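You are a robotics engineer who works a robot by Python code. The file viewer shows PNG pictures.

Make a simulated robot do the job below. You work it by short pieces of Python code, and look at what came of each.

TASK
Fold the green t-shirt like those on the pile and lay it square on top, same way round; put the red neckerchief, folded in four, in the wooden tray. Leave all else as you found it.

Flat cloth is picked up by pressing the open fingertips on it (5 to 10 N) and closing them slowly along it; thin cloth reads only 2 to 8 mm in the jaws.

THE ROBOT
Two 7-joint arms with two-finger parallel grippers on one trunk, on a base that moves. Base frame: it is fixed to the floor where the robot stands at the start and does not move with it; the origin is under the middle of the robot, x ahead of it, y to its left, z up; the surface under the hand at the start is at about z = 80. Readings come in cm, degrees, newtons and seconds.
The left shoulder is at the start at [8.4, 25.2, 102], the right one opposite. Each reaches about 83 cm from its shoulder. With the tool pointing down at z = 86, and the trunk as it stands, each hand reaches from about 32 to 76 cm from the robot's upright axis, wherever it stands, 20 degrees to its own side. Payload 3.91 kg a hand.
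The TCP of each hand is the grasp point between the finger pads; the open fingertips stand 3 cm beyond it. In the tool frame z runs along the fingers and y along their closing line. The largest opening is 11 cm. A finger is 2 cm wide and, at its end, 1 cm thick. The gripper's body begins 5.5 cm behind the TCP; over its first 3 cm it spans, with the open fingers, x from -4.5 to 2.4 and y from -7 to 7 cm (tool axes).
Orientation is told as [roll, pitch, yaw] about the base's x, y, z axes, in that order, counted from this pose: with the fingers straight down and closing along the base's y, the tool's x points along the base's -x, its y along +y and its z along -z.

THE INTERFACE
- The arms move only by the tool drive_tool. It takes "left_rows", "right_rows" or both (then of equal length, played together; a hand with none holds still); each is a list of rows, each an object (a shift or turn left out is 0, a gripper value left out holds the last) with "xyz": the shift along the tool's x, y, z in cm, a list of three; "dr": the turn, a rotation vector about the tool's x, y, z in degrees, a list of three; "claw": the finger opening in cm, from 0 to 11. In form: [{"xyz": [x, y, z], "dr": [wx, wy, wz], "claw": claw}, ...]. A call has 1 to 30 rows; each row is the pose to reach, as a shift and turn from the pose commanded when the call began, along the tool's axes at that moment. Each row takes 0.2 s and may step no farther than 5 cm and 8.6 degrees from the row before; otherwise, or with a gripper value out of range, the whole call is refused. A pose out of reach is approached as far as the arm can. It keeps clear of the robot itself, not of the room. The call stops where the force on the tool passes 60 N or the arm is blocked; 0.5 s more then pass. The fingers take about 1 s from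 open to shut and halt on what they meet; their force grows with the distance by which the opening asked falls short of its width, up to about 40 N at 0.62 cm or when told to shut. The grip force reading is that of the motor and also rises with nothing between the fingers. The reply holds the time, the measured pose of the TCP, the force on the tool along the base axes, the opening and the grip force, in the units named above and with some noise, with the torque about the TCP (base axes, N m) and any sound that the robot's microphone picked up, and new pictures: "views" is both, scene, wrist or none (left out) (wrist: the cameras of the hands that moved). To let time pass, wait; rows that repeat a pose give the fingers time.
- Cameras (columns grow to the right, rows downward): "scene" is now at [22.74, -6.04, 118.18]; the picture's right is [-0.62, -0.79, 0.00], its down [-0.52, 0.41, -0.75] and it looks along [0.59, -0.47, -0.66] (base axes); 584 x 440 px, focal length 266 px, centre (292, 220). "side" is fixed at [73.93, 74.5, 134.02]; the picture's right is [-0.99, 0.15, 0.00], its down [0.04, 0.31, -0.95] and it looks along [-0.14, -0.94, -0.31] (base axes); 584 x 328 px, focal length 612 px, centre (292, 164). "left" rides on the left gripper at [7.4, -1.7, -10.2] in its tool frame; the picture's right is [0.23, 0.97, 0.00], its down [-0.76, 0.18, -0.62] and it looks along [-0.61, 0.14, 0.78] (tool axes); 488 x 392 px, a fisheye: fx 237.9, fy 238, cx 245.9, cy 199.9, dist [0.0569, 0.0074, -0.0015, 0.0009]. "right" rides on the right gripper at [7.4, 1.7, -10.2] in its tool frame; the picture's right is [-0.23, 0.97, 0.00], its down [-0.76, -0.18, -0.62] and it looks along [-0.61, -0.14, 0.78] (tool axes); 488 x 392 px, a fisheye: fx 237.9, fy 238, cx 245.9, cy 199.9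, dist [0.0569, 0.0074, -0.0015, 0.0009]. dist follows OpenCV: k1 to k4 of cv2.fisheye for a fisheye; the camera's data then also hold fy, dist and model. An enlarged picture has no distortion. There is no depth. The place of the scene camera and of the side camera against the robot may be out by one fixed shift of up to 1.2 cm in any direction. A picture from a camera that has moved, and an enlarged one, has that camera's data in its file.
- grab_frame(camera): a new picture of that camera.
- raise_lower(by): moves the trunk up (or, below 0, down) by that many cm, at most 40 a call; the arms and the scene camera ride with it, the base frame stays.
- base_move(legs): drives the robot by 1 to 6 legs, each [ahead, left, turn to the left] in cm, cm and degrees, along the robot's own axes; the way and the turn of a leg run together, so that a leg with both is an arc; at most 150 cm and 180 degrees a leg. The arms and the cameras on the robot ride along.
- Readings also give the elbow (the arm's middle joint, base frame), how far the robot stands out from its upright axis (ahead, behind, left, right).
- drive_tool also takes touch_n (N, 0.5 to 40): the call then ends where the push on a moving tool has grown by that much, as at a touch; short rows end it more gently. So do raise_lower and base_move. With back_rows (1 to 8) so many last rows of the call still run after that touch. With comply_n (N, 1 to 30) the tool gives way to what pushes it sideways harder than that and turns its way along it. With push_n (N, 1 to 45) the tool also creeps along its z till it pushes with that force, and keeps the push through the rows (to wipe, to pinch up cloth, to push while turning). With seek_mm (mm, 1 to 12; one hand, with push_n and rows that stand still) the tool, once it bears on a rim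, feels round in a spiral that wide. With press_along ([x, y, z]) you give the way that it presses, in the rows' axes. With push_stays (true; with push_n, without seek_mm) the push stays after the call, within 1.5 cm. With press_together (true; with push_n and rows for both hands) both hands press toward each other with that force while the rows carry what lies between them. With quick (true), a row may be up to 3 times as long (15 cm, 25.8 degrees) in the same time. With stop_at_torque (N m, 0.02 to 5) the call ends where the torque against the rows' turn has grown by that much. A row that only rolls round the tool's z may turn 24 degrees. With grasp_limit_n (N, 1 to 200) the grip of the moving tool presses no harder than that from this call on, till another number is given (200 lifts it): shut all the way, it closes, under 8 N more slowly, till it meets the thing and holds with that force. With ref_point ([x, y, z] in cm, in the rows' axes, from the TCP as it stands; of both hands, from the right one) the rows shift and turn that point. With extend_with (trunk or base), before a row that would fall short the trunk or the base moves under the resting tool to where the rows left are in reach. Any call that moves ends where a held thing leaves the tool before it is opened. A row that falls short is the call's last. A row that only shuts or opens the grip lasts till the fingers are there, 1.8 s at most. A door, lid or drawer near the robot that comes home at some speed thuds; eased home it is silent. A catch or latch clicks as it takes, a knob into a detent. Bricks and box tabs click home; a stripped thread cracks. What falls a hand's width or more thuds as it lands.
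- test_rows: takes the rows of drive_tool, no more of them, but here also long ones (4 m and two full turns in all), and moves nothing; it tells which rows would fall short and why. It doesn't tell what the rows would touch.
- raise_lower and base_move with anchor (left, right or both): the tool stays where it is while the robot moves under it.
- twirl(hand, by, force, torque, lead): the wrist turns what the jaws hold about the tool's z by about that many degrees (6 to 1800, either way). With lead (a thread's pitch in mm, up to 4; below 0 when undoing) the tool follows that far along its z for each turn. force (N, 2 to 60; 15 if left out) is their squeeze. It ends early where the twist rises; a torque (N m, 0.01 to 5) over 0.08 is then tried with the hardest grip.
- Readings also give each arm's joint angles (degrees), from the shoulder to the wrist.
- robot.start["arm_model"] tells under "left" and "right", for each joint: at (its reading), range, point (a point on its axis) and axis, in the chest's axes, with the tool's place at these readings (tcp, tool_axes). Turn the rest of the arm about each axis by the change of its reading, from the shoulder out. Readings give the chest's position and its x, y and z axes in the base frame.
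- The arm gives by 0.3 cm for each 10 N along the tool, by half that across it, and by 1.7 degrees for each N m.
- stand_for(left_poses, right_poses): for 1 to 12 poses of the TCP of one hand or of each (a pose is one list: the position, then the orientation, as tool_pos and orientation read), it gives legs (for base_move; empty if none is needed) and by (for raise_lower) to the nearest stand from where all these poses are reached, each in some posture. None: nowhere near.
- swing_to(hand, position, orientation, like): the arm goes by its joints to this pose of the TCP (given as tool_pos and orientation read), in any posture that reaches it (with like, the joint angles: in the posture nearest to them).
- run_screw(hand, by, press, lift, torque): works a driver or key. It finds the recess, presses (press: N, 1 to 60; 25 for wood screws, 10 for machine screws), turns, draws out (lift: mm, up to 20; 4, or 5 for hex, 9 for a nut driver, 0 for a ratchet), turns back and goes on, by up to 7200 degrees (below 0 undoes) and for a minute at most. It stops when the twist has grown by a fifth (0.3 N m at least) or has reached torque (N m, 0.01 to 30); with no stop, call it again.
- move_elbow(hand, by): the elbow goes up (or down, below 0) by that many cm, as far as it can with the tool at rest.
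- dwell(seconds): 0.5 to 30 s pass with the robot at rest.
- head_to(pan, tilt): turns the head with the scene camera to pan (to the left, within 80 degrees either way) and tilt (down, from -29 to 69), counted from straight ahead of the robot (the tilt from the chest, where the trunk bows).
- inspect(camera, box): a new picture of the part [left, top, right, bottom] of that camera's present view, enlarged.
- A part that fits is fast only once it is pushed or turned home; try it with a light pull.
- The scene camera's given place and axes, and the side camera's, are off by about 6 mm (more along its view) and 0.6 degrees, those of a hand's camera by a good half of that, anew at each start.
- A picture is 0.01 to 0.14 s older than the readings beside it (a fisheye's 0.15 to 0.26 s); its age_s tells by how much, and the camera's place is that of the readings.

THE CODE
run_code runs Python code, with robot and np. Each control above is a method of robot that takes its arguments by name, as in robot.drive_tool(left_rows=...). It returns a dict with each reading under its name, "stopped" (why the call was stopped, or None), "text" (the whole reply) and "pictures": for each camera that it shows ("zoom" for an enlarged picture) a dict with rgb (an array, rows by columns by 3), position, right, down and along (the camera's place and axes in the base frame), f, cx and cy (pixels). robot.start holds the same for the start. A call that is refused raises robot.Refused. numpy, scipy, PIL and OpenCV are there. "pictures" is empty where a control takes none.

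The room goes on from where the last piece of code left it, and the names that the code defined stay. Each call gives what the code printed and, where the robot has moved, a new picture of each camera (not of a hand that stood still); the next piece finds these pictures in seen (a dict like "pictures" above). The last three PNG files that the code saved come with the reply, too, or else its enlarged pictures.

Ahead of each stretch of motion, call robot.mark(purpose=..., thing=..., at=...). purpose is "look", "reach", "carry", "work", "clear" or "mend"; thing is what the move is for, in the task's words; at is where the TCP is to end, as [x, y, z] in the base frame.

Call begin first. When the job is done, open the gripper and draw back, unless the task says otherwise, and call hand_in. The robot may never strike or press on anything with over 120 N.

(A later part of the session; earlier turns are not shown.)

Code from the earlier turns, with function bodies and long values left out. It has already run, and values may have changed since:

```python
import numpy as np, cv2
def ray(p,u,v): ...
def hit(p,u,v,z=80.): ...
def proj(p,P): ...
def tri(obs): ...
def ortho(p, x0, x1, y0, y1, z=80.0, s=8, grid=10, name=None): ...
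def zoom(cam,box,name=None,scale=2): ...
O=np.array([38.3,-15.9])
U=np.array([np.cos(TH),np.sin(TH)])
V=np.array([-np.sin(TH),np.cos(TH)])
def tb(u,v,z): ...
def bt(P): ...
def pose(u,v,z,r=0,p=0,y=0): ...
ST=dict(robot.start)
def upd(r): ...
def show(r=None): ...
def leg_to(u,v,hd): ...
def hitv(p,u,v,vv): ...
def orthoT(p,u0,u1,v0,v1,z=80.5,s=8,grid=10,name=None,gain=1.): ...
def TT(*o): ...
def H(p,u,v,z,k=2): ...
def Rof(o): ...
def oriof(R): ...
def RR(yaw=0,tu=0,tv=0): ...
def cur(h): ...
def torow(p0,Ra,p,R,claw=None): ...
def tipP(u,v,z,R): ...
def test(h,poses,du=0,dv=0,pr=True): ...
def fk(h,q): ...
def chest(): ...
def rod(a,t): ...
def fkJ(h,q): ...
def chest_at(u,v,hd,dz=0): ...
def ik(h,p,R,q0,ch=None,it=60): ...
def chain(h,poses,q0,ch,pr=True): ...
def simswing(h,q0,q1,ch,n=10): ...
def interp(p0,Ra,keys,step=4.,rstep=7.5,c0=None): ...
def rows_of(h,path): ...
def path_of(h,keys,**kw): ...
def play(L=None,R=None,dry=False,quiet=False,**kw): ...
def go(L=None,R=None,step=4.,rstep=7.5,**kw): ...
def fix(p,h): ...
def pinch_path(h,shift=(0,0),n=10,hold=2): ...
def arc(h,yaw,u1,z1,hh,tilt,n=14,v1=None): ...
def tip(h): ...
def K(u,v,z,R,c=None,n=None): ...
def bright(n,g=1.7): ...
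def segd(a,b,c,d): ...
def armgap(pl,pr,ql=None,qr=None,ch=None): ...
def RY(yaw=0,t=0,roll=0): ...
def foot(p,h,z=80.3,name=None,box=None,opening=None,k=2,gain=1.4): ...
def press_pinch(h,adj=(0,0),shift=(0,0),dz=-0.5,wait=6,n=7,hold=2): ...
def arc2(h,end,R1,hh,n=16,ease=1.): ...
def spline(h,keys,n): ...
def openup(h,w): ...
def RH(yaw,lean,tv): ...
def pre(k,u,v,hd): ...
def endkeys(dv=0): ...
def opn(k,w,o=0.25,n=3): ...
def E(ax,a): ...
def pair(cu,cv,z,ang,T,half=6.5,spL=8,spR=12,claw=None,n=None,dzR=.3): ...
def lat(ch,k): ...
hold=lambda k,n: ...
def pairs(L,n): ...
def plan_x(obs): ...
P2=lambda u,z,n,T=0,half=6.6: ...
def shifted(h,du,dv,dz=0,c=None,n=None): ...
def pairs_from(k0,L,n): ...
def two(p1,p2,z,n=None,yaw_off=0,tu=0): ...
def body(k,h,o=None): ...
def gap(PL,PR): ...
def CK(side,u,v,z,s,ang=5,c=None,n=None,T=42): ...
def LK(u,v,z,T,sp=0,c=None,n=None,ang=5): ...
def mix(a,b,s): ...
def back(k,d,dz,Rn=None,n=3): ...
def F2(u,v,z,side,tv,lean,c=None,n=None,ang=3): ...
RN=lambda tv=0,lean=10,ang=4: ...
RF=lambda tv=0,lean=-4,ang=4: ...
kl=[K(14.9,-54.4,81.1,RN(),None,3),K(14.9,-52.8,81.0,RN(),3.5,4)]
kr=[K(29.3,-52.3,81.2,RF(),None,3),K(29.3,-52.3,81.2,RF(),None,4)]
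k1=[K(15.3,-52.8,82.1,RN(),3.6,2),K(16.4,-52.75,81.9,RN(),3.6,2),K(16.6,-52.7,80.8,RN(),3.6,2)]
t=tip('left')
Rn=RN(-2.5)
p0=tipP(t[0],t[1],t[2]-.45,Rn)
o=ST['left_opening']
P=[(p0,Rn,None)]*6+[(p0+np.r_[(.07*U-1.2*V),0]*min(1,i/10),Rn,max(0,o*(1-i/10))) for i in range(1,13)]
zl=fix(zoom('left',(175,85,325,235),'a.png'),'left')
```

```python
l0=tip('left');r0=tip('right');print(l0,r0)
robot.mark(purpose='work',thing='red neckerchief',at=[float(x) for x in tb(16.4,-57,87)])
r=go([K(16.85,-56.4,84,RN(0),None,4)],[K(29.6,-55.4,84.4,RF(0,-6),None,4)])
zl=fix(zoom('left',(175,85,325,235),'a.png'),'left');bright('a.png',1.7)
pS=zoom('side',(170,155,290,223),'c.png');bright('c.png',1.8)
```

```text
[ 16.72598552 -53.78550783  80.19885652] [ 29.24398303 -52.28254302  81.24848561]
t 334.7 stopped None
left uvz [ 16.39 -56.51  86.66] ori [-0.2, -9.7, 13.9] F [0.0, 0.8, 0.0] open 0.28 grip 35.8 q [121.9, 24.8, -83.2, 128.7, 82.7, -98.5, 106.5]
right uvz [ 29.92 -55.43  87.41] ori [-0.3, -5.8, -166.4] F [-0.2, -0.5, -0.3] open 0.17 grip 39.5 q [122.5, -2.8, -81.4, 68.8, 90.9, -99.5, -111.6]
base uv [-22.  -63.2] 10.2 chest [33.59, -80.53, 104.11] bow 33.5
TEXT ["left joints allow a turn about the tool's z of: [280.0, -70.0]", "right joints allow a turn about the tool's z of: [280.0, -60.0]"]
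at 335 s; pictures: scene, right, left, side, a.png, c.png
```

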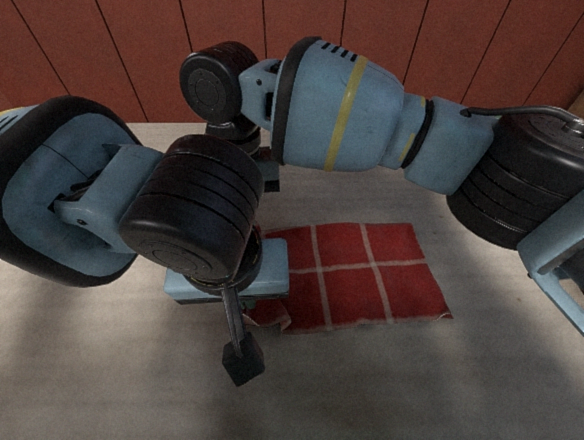

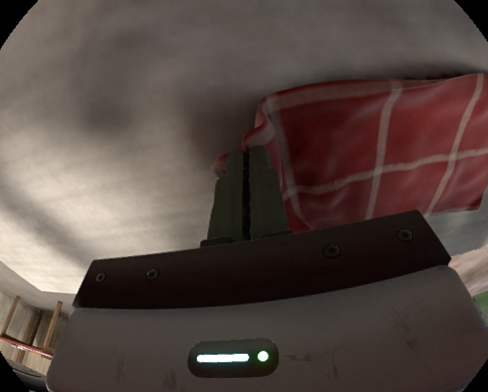

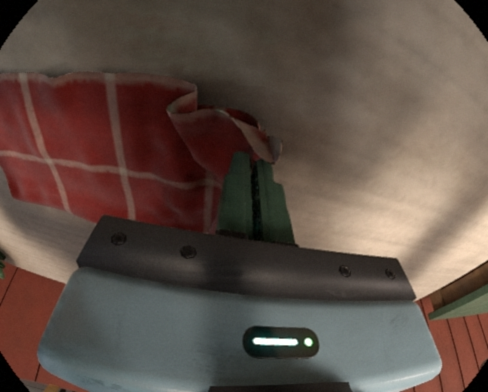

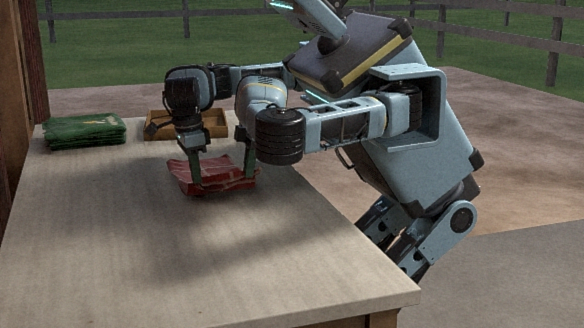

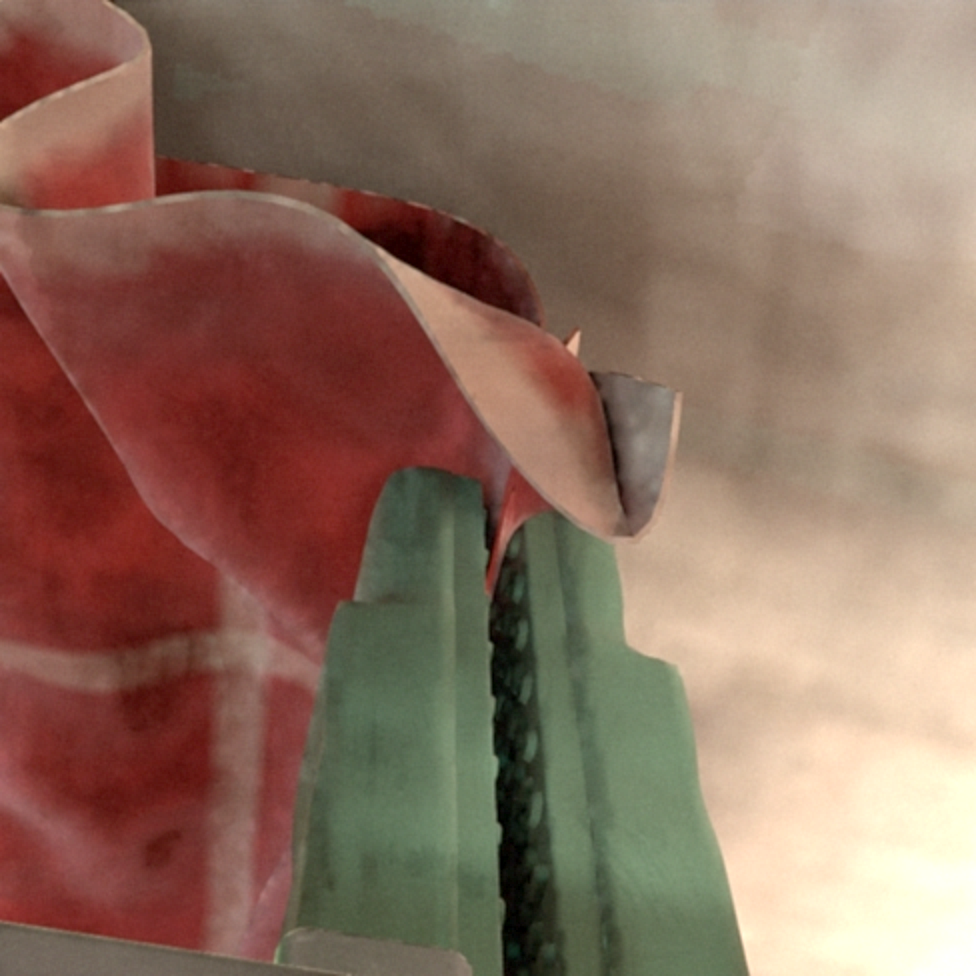

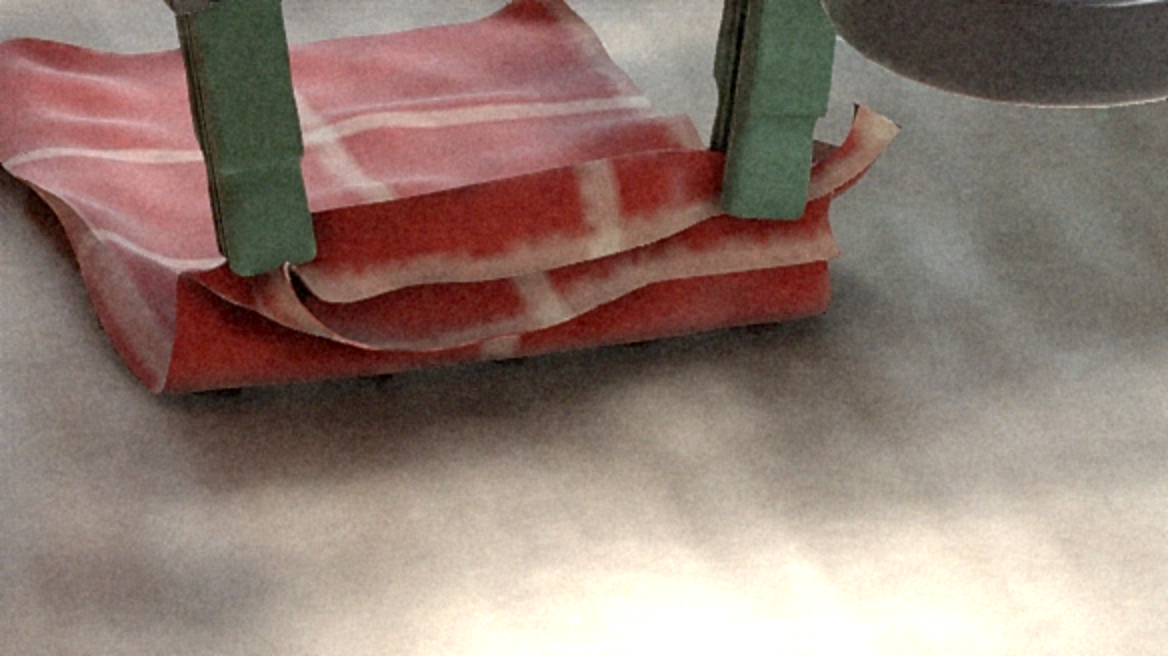

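```python
PL=spline('left',[K(17.1,-60,89,RN(0)),K(17.5,-66,95.2,RN(5)),K(17.8,-70.5,93.4,RN(13))],13)
PR=spline('right',[K(29.9,-59.1,89.4,RF(0,-6)),K(30.3,-65.2,95.7,RF(5,-6)),K(30.6,-69.8,93.9,RF(13,-6))],13)
print(gap(PL,PR));r=play(PL,PR,dry=True)
ch=chest_at(-21.5,-84.5,10.2);armgap(PL[-1],PR[-1],ch=ch)
armgap(K(18.6,-81.7,81.7,RN(40)),K(31.3,-81.2,82,RF(40,-6)),ch=ch)
if 'every row' in r['text']:
    robot.mark(purpose='work',thing='red neckerchief',at=[float(x) for x in PL[-1][0]])
    r=play(PL,PR)
    pS=zoom('side',(150,110,290,215),'c.png');bright('c.png',1.8)
```

```text
[3.0, 3.1, 3.1, 3.2, 3.2, 3.2, 3.2, 3.2, 3.2, 3.2, 3.2, 3.2, 3.2]
13 rows: every row is in reach
err 0.0 0.0 [151.  30. -95. 126. 106. -98.  96.] [ 138.   -9.  -88.   56.  113.  -89. -118.] fore-fore 16.0 foreL-handR 18.7 handL-foreR 15.9 hand-hand 13.7
err 0.0 0.0 [ 145.  -13. -116.   96.  108. -100.   99.] [  99.   21.  -61.   89.   93.  -78. -127.] fore-fore 14.7 foreL-handR 18.5 handL-foreR 14.7 hand-hand 13.5
t 338.4 stopped None
left uvz [ 17.29 -71.34  96.16] ori [13.3, -9.6, 11.2] F [1.5, 0.8, -0.4] open 0.28 grip 35.8 q [146.1, -7.7, -89.8, 92.0, 104.7, -101.4, 100.9]
right uvz [ 31.01 -70.41  96.78] ori [-12.8, -6.0, -164.6] F [-1.5, -0.6, 0.2] open 0.17 grip 39.8 q [129.8, 25.2, -77.0, 87.2, 106.4, -97.6, -119.1]
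base uv [-22.  -63.2] 10.2 chest [33.6, -80.55, 104.08] bow 33.5
TEXT ["left joints allow a turn about the tool's z of: [270.0, -70.0]", "right joints allow a turn about the tool's z of: [320.0, -50.0]"]
at 339 s; pictures: scene, right, left, side, c.png
```

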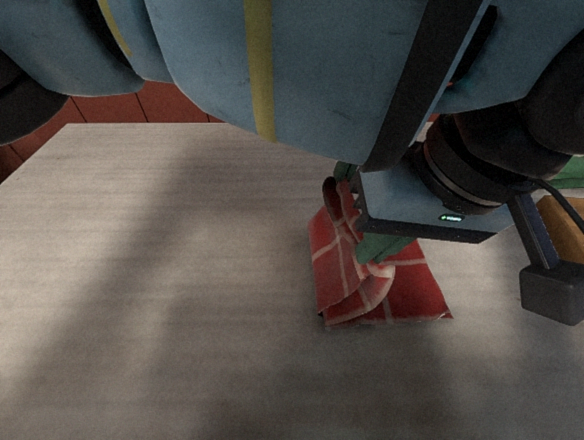

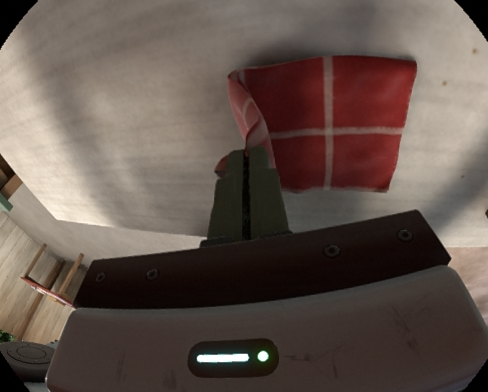

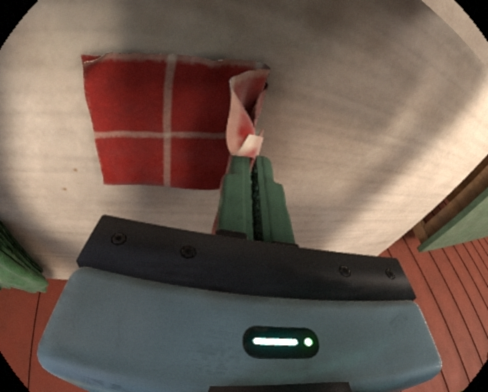

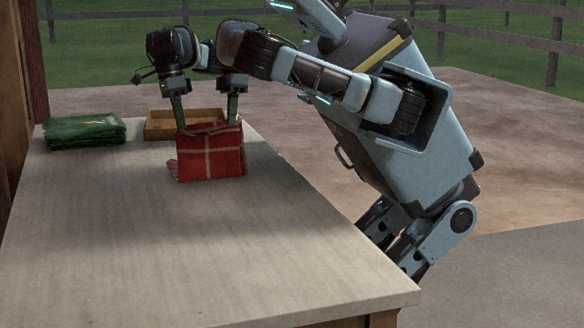

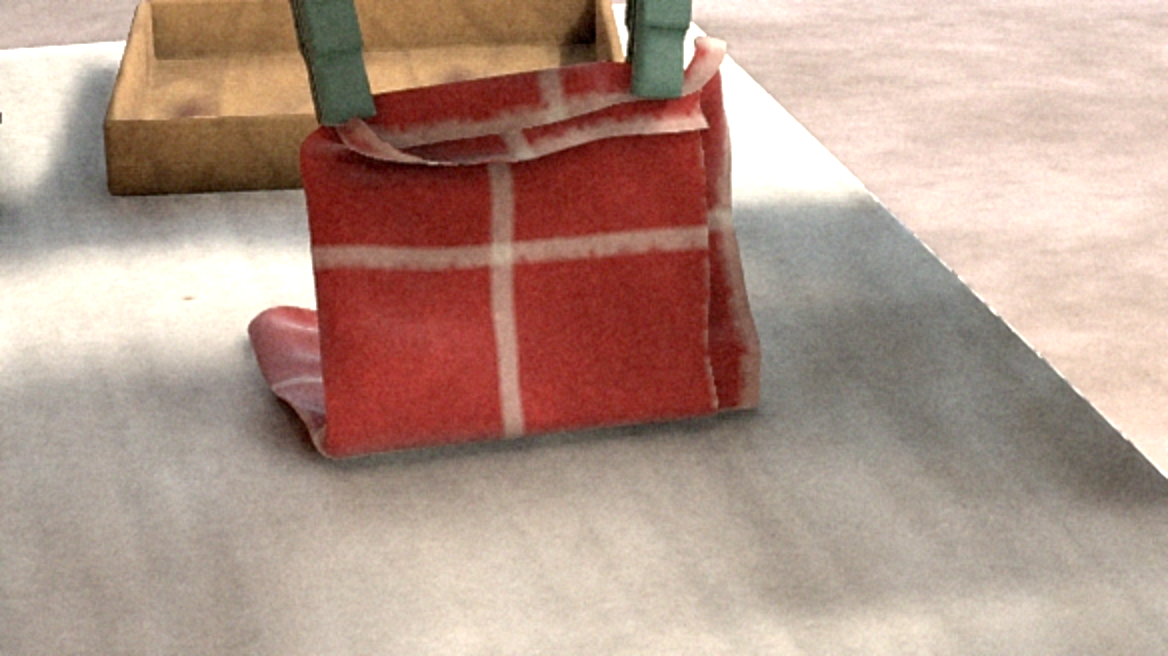

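```python
r=upd(robot.base_move(legs=[leg_to(-21.5,-84.5,10.2)],anchor='both'));show(r)
zl=fix(zoom('left',(60,30,300,230),'a.png'),'left');bright('a.png',1.3)
zr=fix(zoom('right',(200,30,440,230),'b.png'),'right');bright('b.png',1.7)
print(tip('left'),tip('right'))
```

```text
t 343.4 stopped None
left uvz [ 17.19 -71.24  96.17] ori [13.3, -9.5, 11.5] F [1.4, 0.8, -0.3] open 0.28 grip 36.6 q [145.4, 29.8, -88.8, 126.1, 104.2, -103.1, 97.7]
right uvz [ 31.   -70.25  96.81] ori [-12.8, -6.1, -164.3] F [-2.0, -0.4, -0.3] open 0.17 grip 40.0 q [133.3, -9.9, -79.9, 54.7, 104.1, -93.8, -117.4]
base uv [-21.5 -84. ] 10.4 chest [37.71, -101.52, 104.08] bow 33.5
[ 17.65335705 -70.53038075  93.29050307] [ 30.61863856 -69.61849116  93.90111599]
at 344 s; pictures: scene, side, a.png, b.png
```

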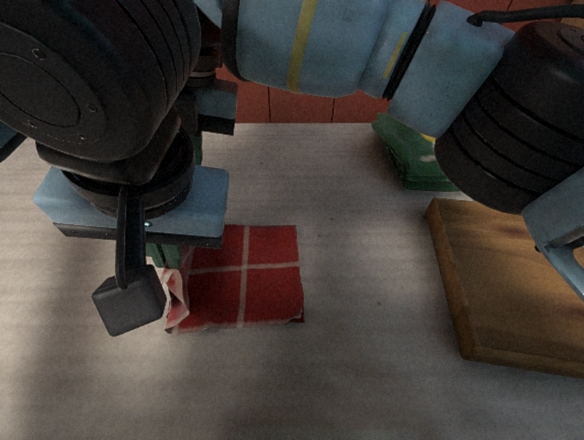

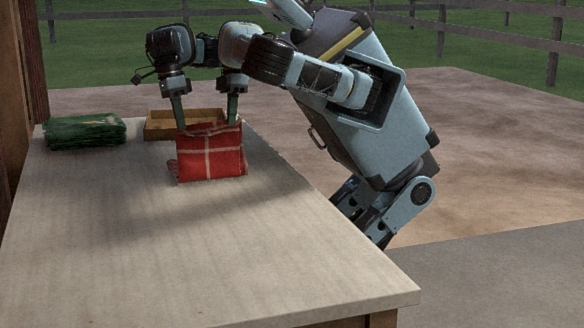

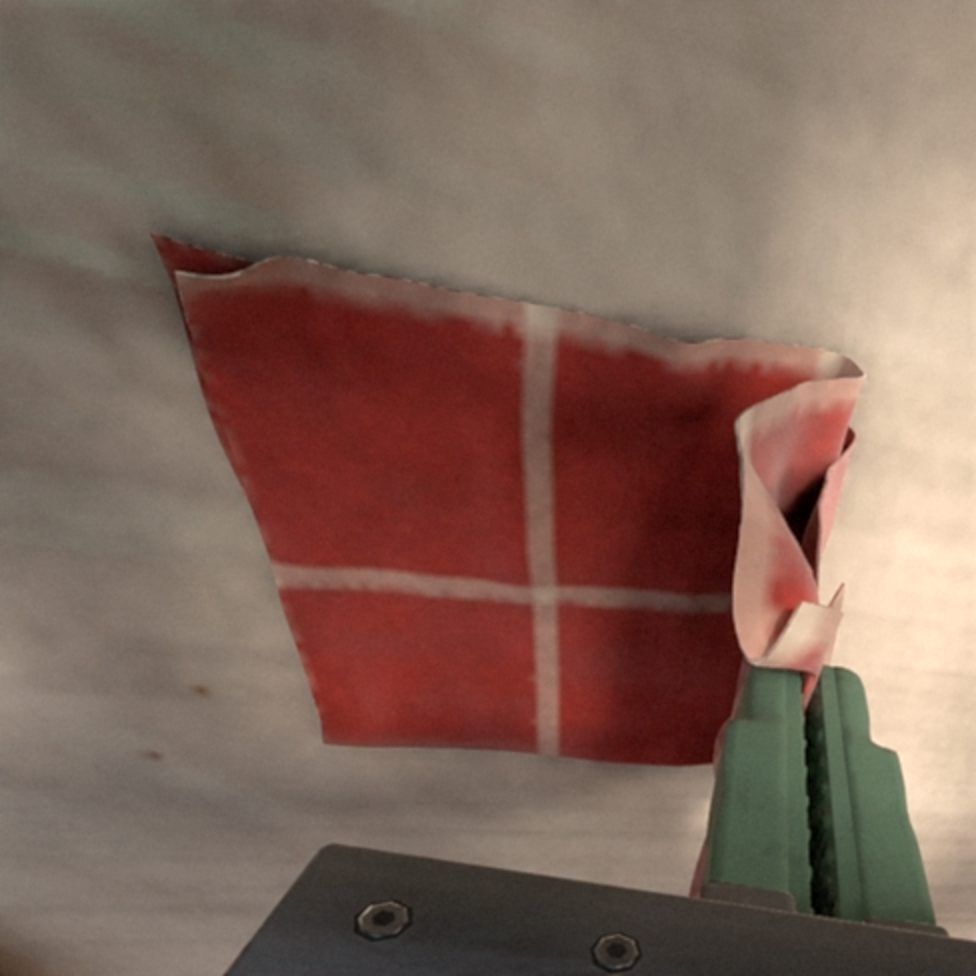

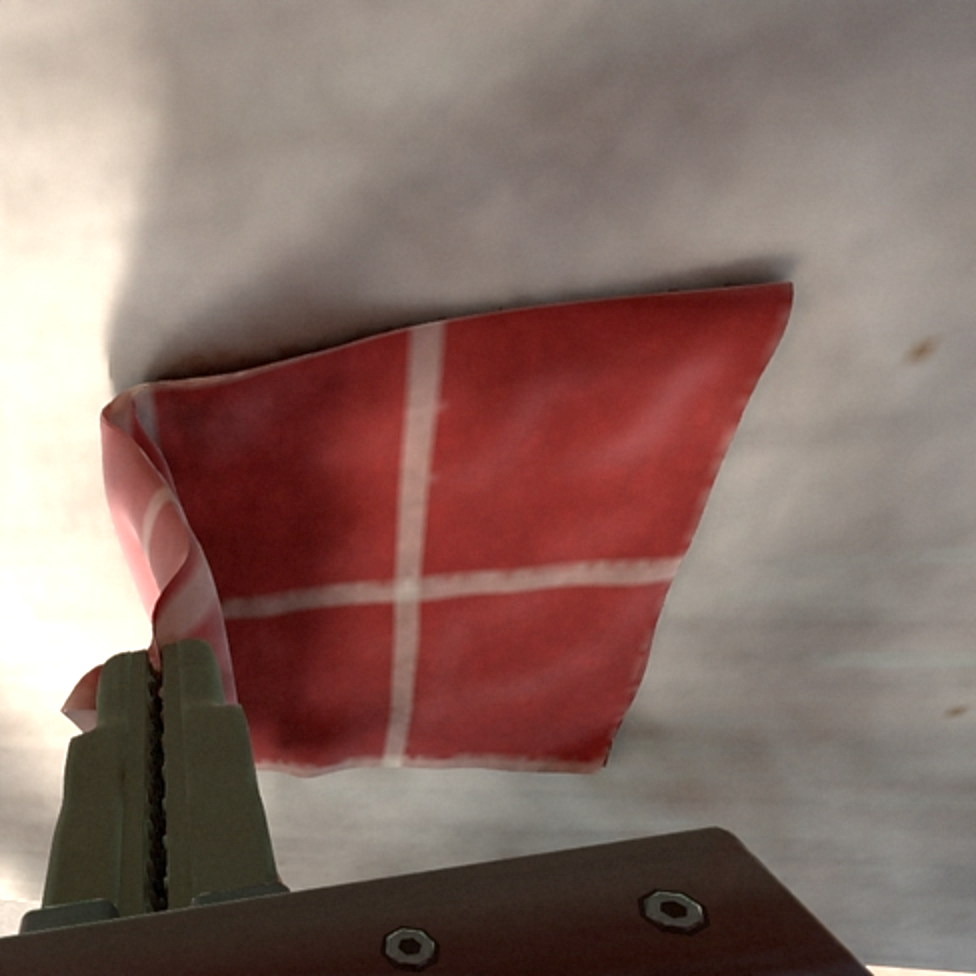

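```python
D=H(zl,152,235,80.8);Fr=H(zr,792,285,81.5);print('D',D,'Fr',Fr,H(zl,323,742,81.5),H(zr,603,770,80.8))
print('stripe3',H(zl,545,595,80.4),H(zr,408,590,80.7),'edge',H(zl,275,575,80.4),H(zr,680,568,80.7))
def onplane(p,x,y):
    P0=tb(24,-70.1,93.5);n=np.cross(tb(31,-69.6,0)-tb(17.6,-70.5,0),tb(24,-66.3,81)-P0)
    w=ray(p,x/2,y/2);o=np.array(p['position']);return bt(o+w*((P0-o)@n)/(w@n)).round(1)
for nm,xy in dict(tipN=(660,95),tipF=(345,122),sN=(660,240),sF=(350,257),sNe=(708,237),sFe=(314,257),inN=(730,215),botN=(718,410),botF=(330,457),botin=(760,405)).items(): print(nm,onplane(pS,*xy))
```

```text
D [ 16.  -85.1  80.8] Fr [ 33.9 -84.3  81.5] [ 32.5 -84.1  81.5] [ 15.8 -85.3  80.8]
stripe3 [ 24.8 -75.9  80.4] [ 25.1 -76.   80.7] edge [ 25.5 -84.6  80.4] [ 25.6 -84.9  80.7]
tipN [ 16.7 -70.7  93.9]
tipF [ 30.1 -69.9  94.1]
sN [ 17.3 -68.9  88.1]
sF [ 30.4 -68.2  88.8]
sNe [ 15.2 -69.   88. ]
sFe [ 31.9 -68.2  89. ]
inN [ 14.2 -69.3  88.8]
botN [ 15.5 -66.9  81. ]
botF [ 32.  -65.8  81.1]
botin [ 13.6 -67.   81. ]
at 344 s; pictures: none, as the robot has not moved
```

```python
PL=spline('left',[K(18.1,-74.6,90.5,RN(22)),K(18.5,-78.6,86.7,RN(32)),K(18.7,-80.8,83.4,RN(38)),K(18.75,-81.4,81.8,RN(40))],12)
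PR=spline('right',[K(30.9,-73.8,91,RF(22,-6)),K(31.2,-77.9,87.2,RF(32,-6)),K(31.4,-80.1,83.9,RF(38,-6)),K(31.45,-80.7,82.4,RF(40,-6))],12)
print(gap(PL,PR));r=play(PL,PR,dry=True)
if 'every row' in r['text']:
    robot.mark(purpose='work',thing='red neckerchief',at=[float(x) for x in PL[-1][0]])
    r=play(PL,PR)
    pS=zoom('side',(155,135,265,197),'c.png');bright('c.png',1.7)
    zl=fix(zoom('left',(175,60,365,230),'a.png'),'left');bright('a.png',1.5)
    zr=fix(zoom('right',(130,60,320,230),'b.png'),'right');bright('b.png',1.8)
```

```text
[3.3, 3.2, 3.2, 3.2, 3.1, 3.1, 3.1, 3.1, 3.1, 3.1, 3.1, 3.1]
12 rows: every row is in reach
t 347.0 stopped None
left uvz [ 18.45 -83.24  84.1 ] ori [40.4, -7.7, 7.2] F [-1.0, 0.3, -0.4] open 0.25 grip 36.3 q [139.0, -9.6, -110.7, 96.4, 102.3, -107.0, 100.3]
right uvz [ 31.88 -82.6   84.71] ori [-40.0, -4.7, -162.5] F [0.0, -0.1, -0.3] open 0.17 grip 39.6 q [107.9, 23.7, -73.2, 88.0, 102.2, -69.4, -127.5]
base uv [-21.5 -84. ] 10.4 chest [37.7, -101.47, 104.13] bow 33.5
TEXT ["left joints allow a turn about the tool's z of: [270.0, -10.0]", "right joints allow a turn about the tool's z of: [330.0, -40.0]"]
at 347 s; pictures: scene, right, left, side, c.png, a.png, b.png
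```

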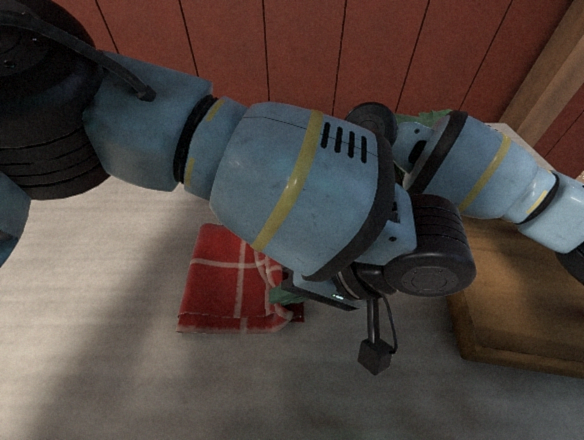

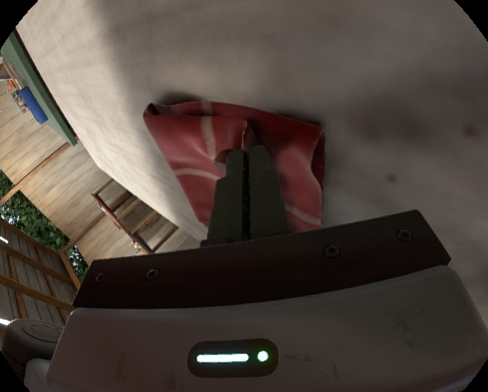

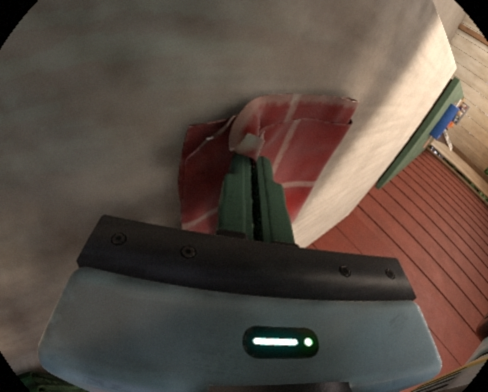

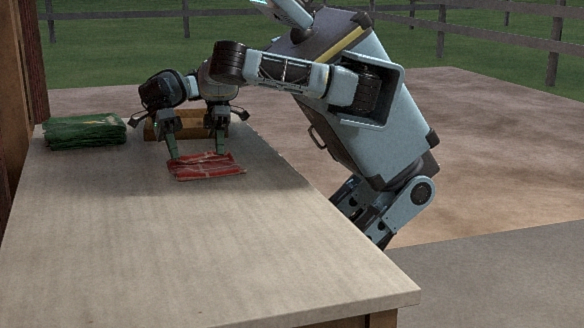

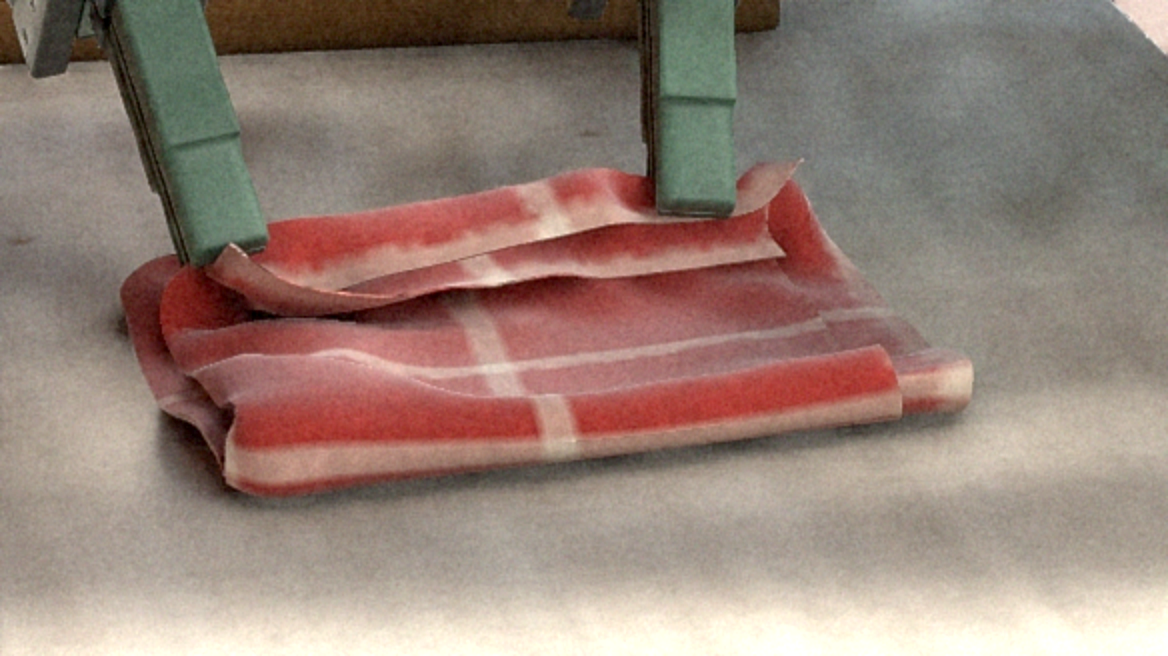

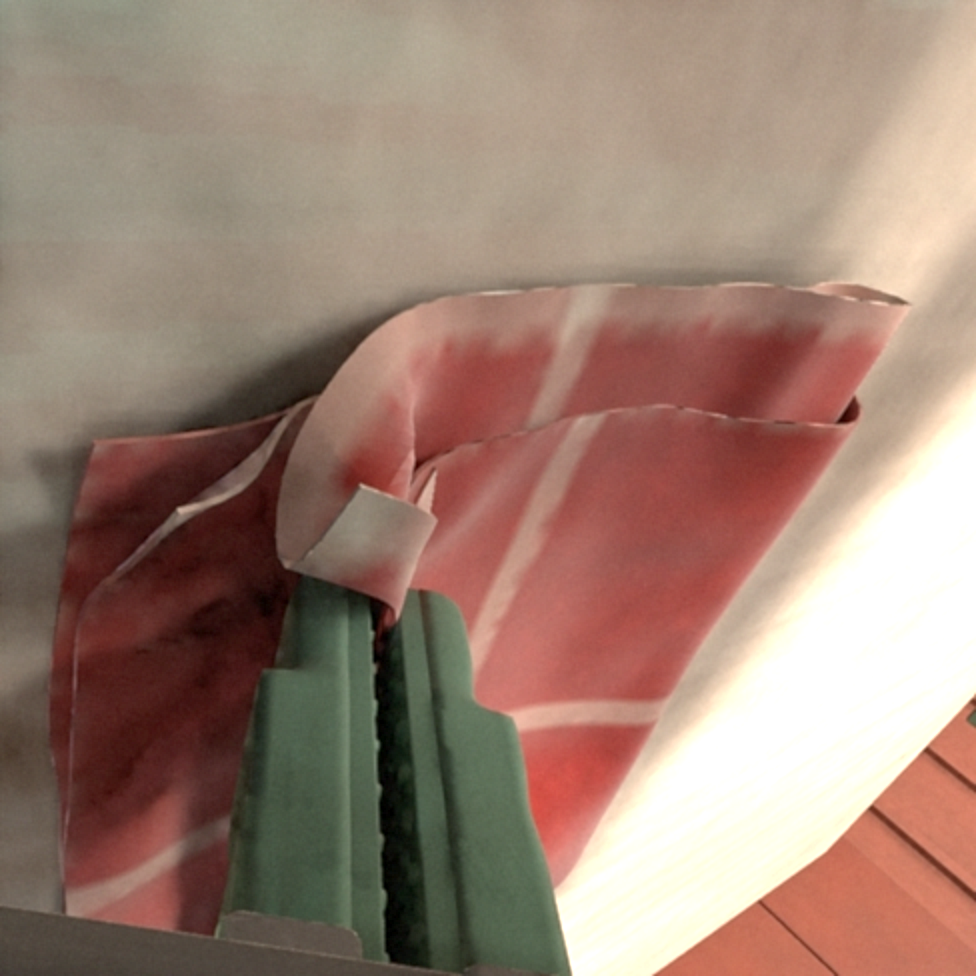

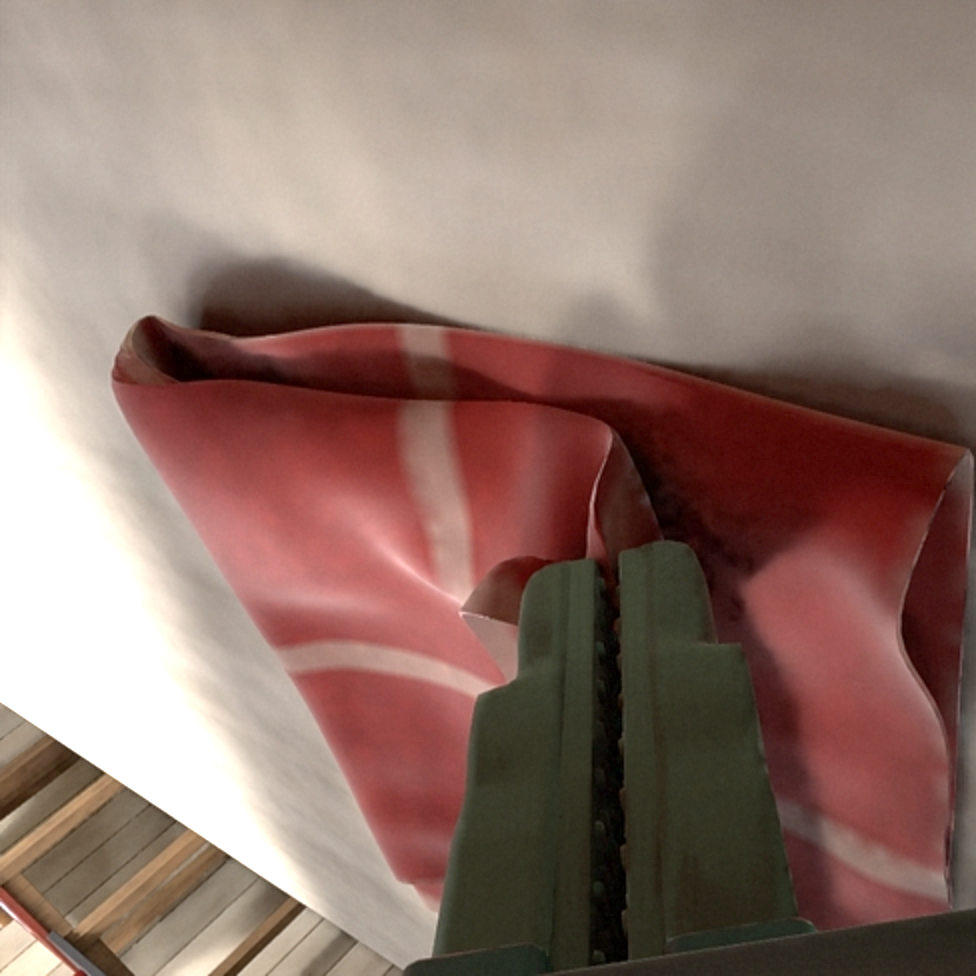

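```python
oL=openup('left',1.5);oR=openup('right',1.5)
bL=back(oL,2.2,1.3,RN(33));bR=back(oR,2.2,1.3,RF(33,-6))
hL=K(18,-76,85,RN(-2.3),1.5,7);hR=K(30.8,-75.2,85.5,RF(-2.3,-6),1.5,7)
print(gap([hL],[hR]))
r=go([oL,bL,hL],[oR,bR,hR],dry=True)
if 'every row' in r['text']:
    robot.mark(purpose='clear',thing='red neckerchief',at=[float(x) for x in hL[0]])
    r=go([oL,bL,hL],[oR,bR,hR])
    pS=zoom('side',(155,135,265,197),'c.png');bright('c.png',1.7)
    zl=fix(zoom('left',(120,50,380,250)),'left');zr=fix(zoom('right',(120,50,380,250)),'right')
    orthoT(zl,11,37,-90,-62,z=81,s=34,grid=1,name='a.png',gain=1.5);orthoT(zr,11,37,-90,-62,z=81.3,s=34,grid=1,name='b.png',gain=1.7)
```

```text
[3.2]
13 rows: every row is in reach
t 350.1 stopped None
left uvz [ 17.38 -75.88  87.98] ori [-2.5, -10.1, 14.2] F [-0.7, 0.7, 0.1] open 1.51 grip 0.0 q [143.3, 29.3, -101.2, 130.6, 91.1, -78.0, 104.3]
right uvz [ 31.04 -75.04  88.54] ori [2.4, -6.1, -166.6] F [-0.2, -0.2, -0.9] open 1.46 grip 0.1 q [128.1, -7.7, -87.6, 60.8, 97.1, -98.3, -114.2]
base uv [-21.5 -84. ] 10.4 chest [37.69, -101.48, 104.06] bow 33.5
TEXT ["left joints allow a turn about the tool's z of: [270.0, -70.0]", "right joints allow a turn about the tool's z of: [290.0, -50.0]"]
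at 350 s; pictures: scene, right, left, side, c.png, a.png, b.png
```

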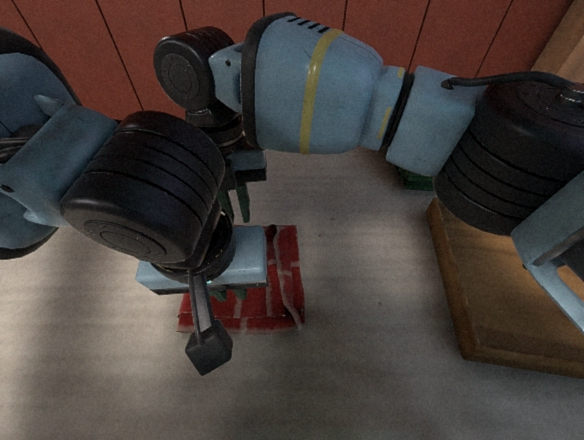

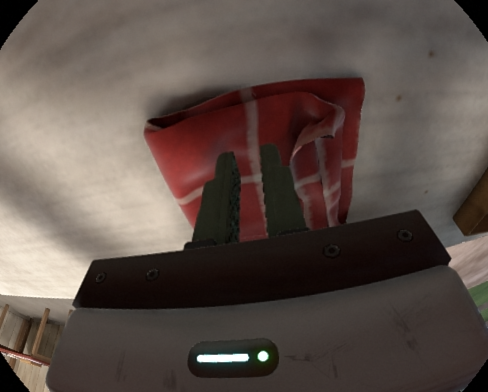

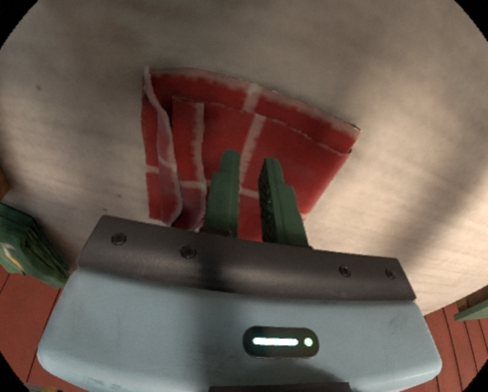

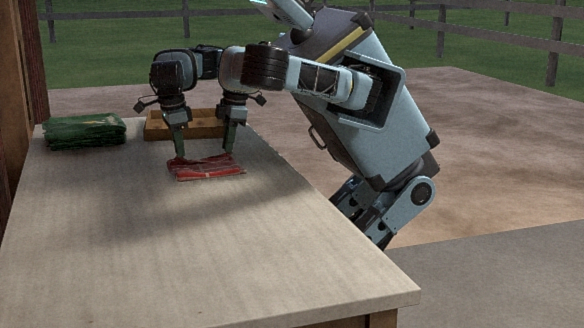

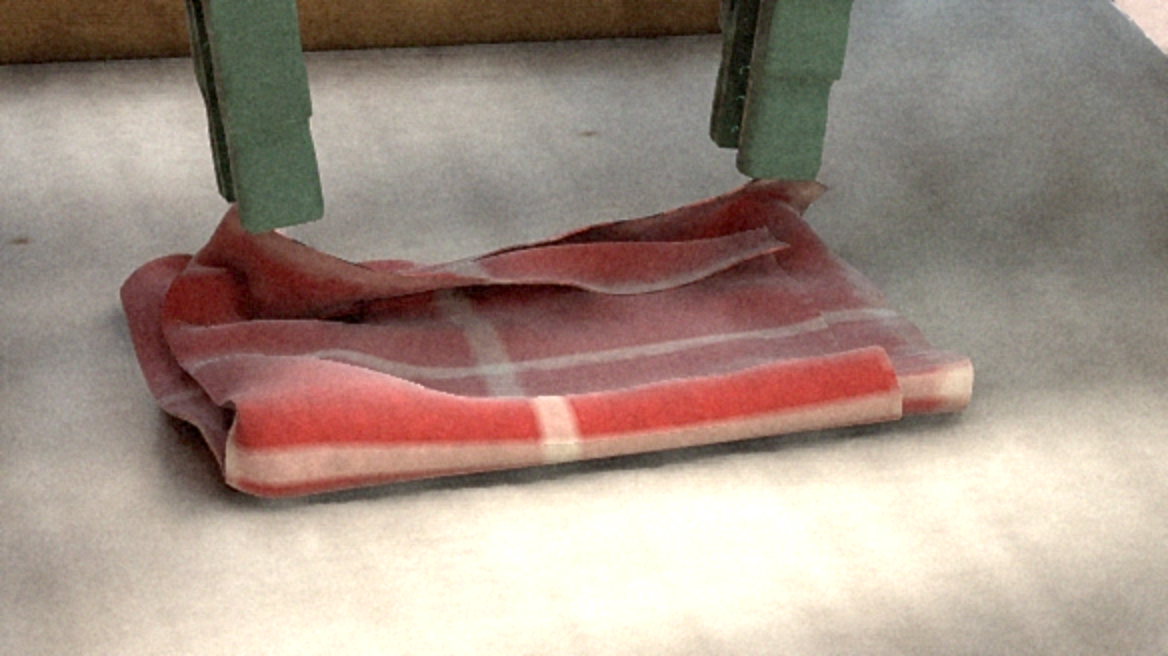

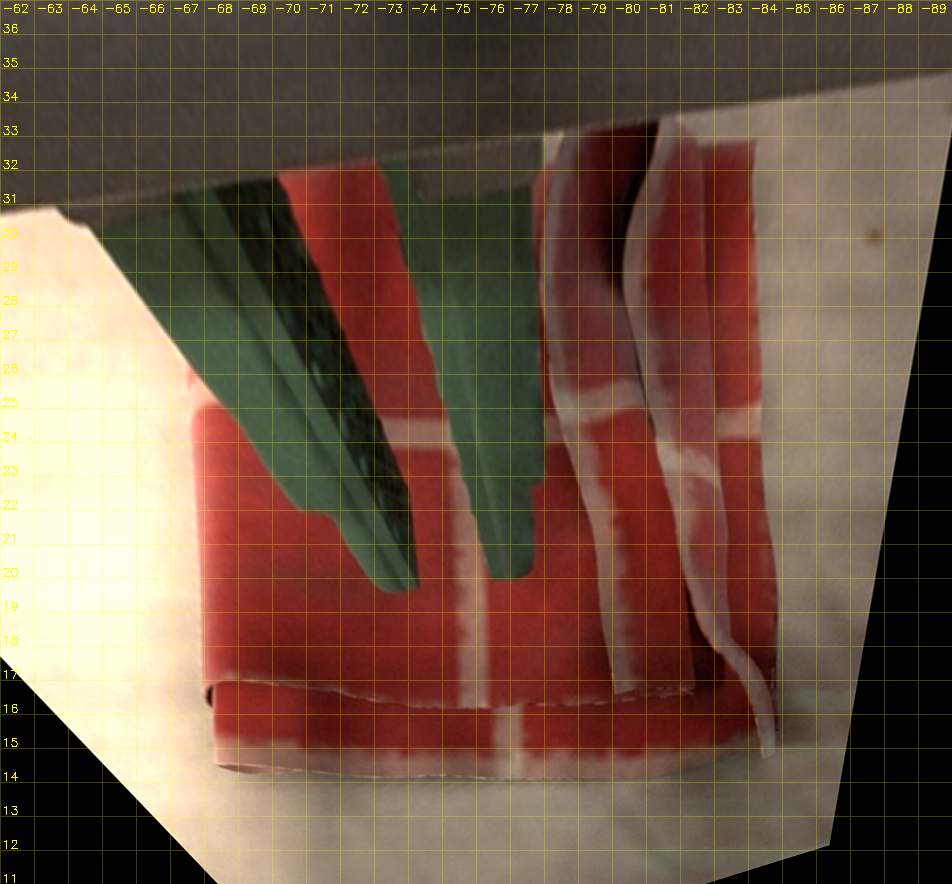

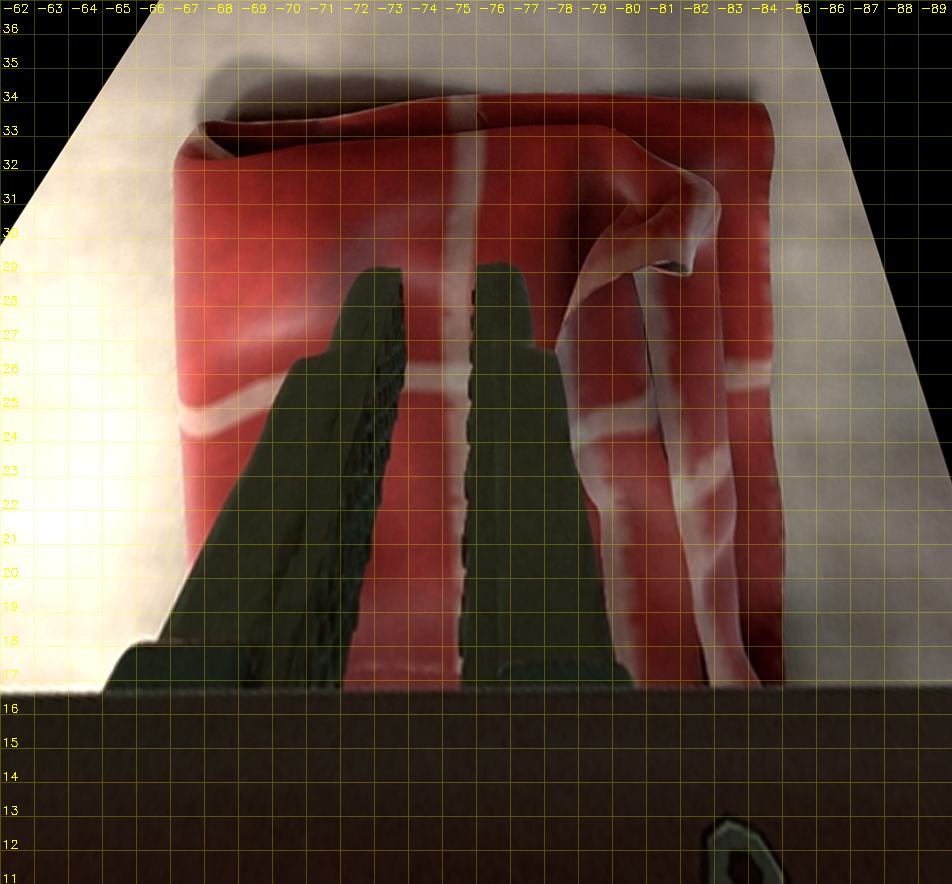

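```python
Rl=RN(-2.0);Rr=RF(-2.0,-6)
kl=K(18.4,-76.4,80.9,Rl,1.5,4);kr=K(30.8,-75.6,81.2,Rr,1.5,4)
robot.mark(purpose='work',thing='red neckerchief',at=[float(x) for x in tb(18,-81,83.5)])
r=go([kl],[kr],quiet=True)
def sweep(h,Rs,w,n=10,wait=5):
    p=cur(h)[0];y=Rs[:,1]*np.sign(Rs[2,1]);o=ST[h+'_opening'];print(h,(bt(y+np.r_[O[:2],0])).round(2))
    return [(p,Rs,None,wait),(p+y*(w-o)/2,Rs,w,n)]
r=go(sweep('left',Rl,10.4),sweep('right',Rr,10.6),push_n=5)
pS=zoom('side',(155,135,265,197),'c.png');bright('c.png',1.7)
zl=fix(zoom('left',(100,50,400,260),'a.png'),'left');zr=fix(zoom('right',(90,50,390,260),'b.png'),'right');bright('a.png',1.5);bright('b.png',1.8)
```

```text
TEXT ["left joints allow a turn about the tool's z of: [270.0, -70.0]", "right joints allow a turn about the tool's z of: [290.0, -50.0]"]
left [ 0.07 -1.    0.03]
right [ 0.07 -1.    0.03]
t 354.9 stopped None
left uvz [ 18.28 -80.77  83.46] ori [-1.6, -10.2, 13.9] F [-0.8, 1.9, 5.4] open 10.42 grip 0.6 q [138.0, 18.7, -104.2, 123.3, 85.4, -76.3, 108.2]
right uvz [ 31.39 -79.94  83.66] ori [1.1, -5.6, -166.0] F [0.0, 1.1, 3.9] open 10.36 grip 0.0 q [123.8, 2.3, -90.0, 72.4, 94.3, -93.2, -113.5]
base uv [-21.5 -84. ] 10.4 chest [37.66, -101.47, 103.99] bow 33.5
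TEXT ["left joints allow a turn about the tool's z of: [280.0, -60.0]", "right joints allow a turn about the tool's z of: [290.0, -50.0]"]
at 355 s; pictures: scene, right, left, side, c.png, a.png, b.png
```

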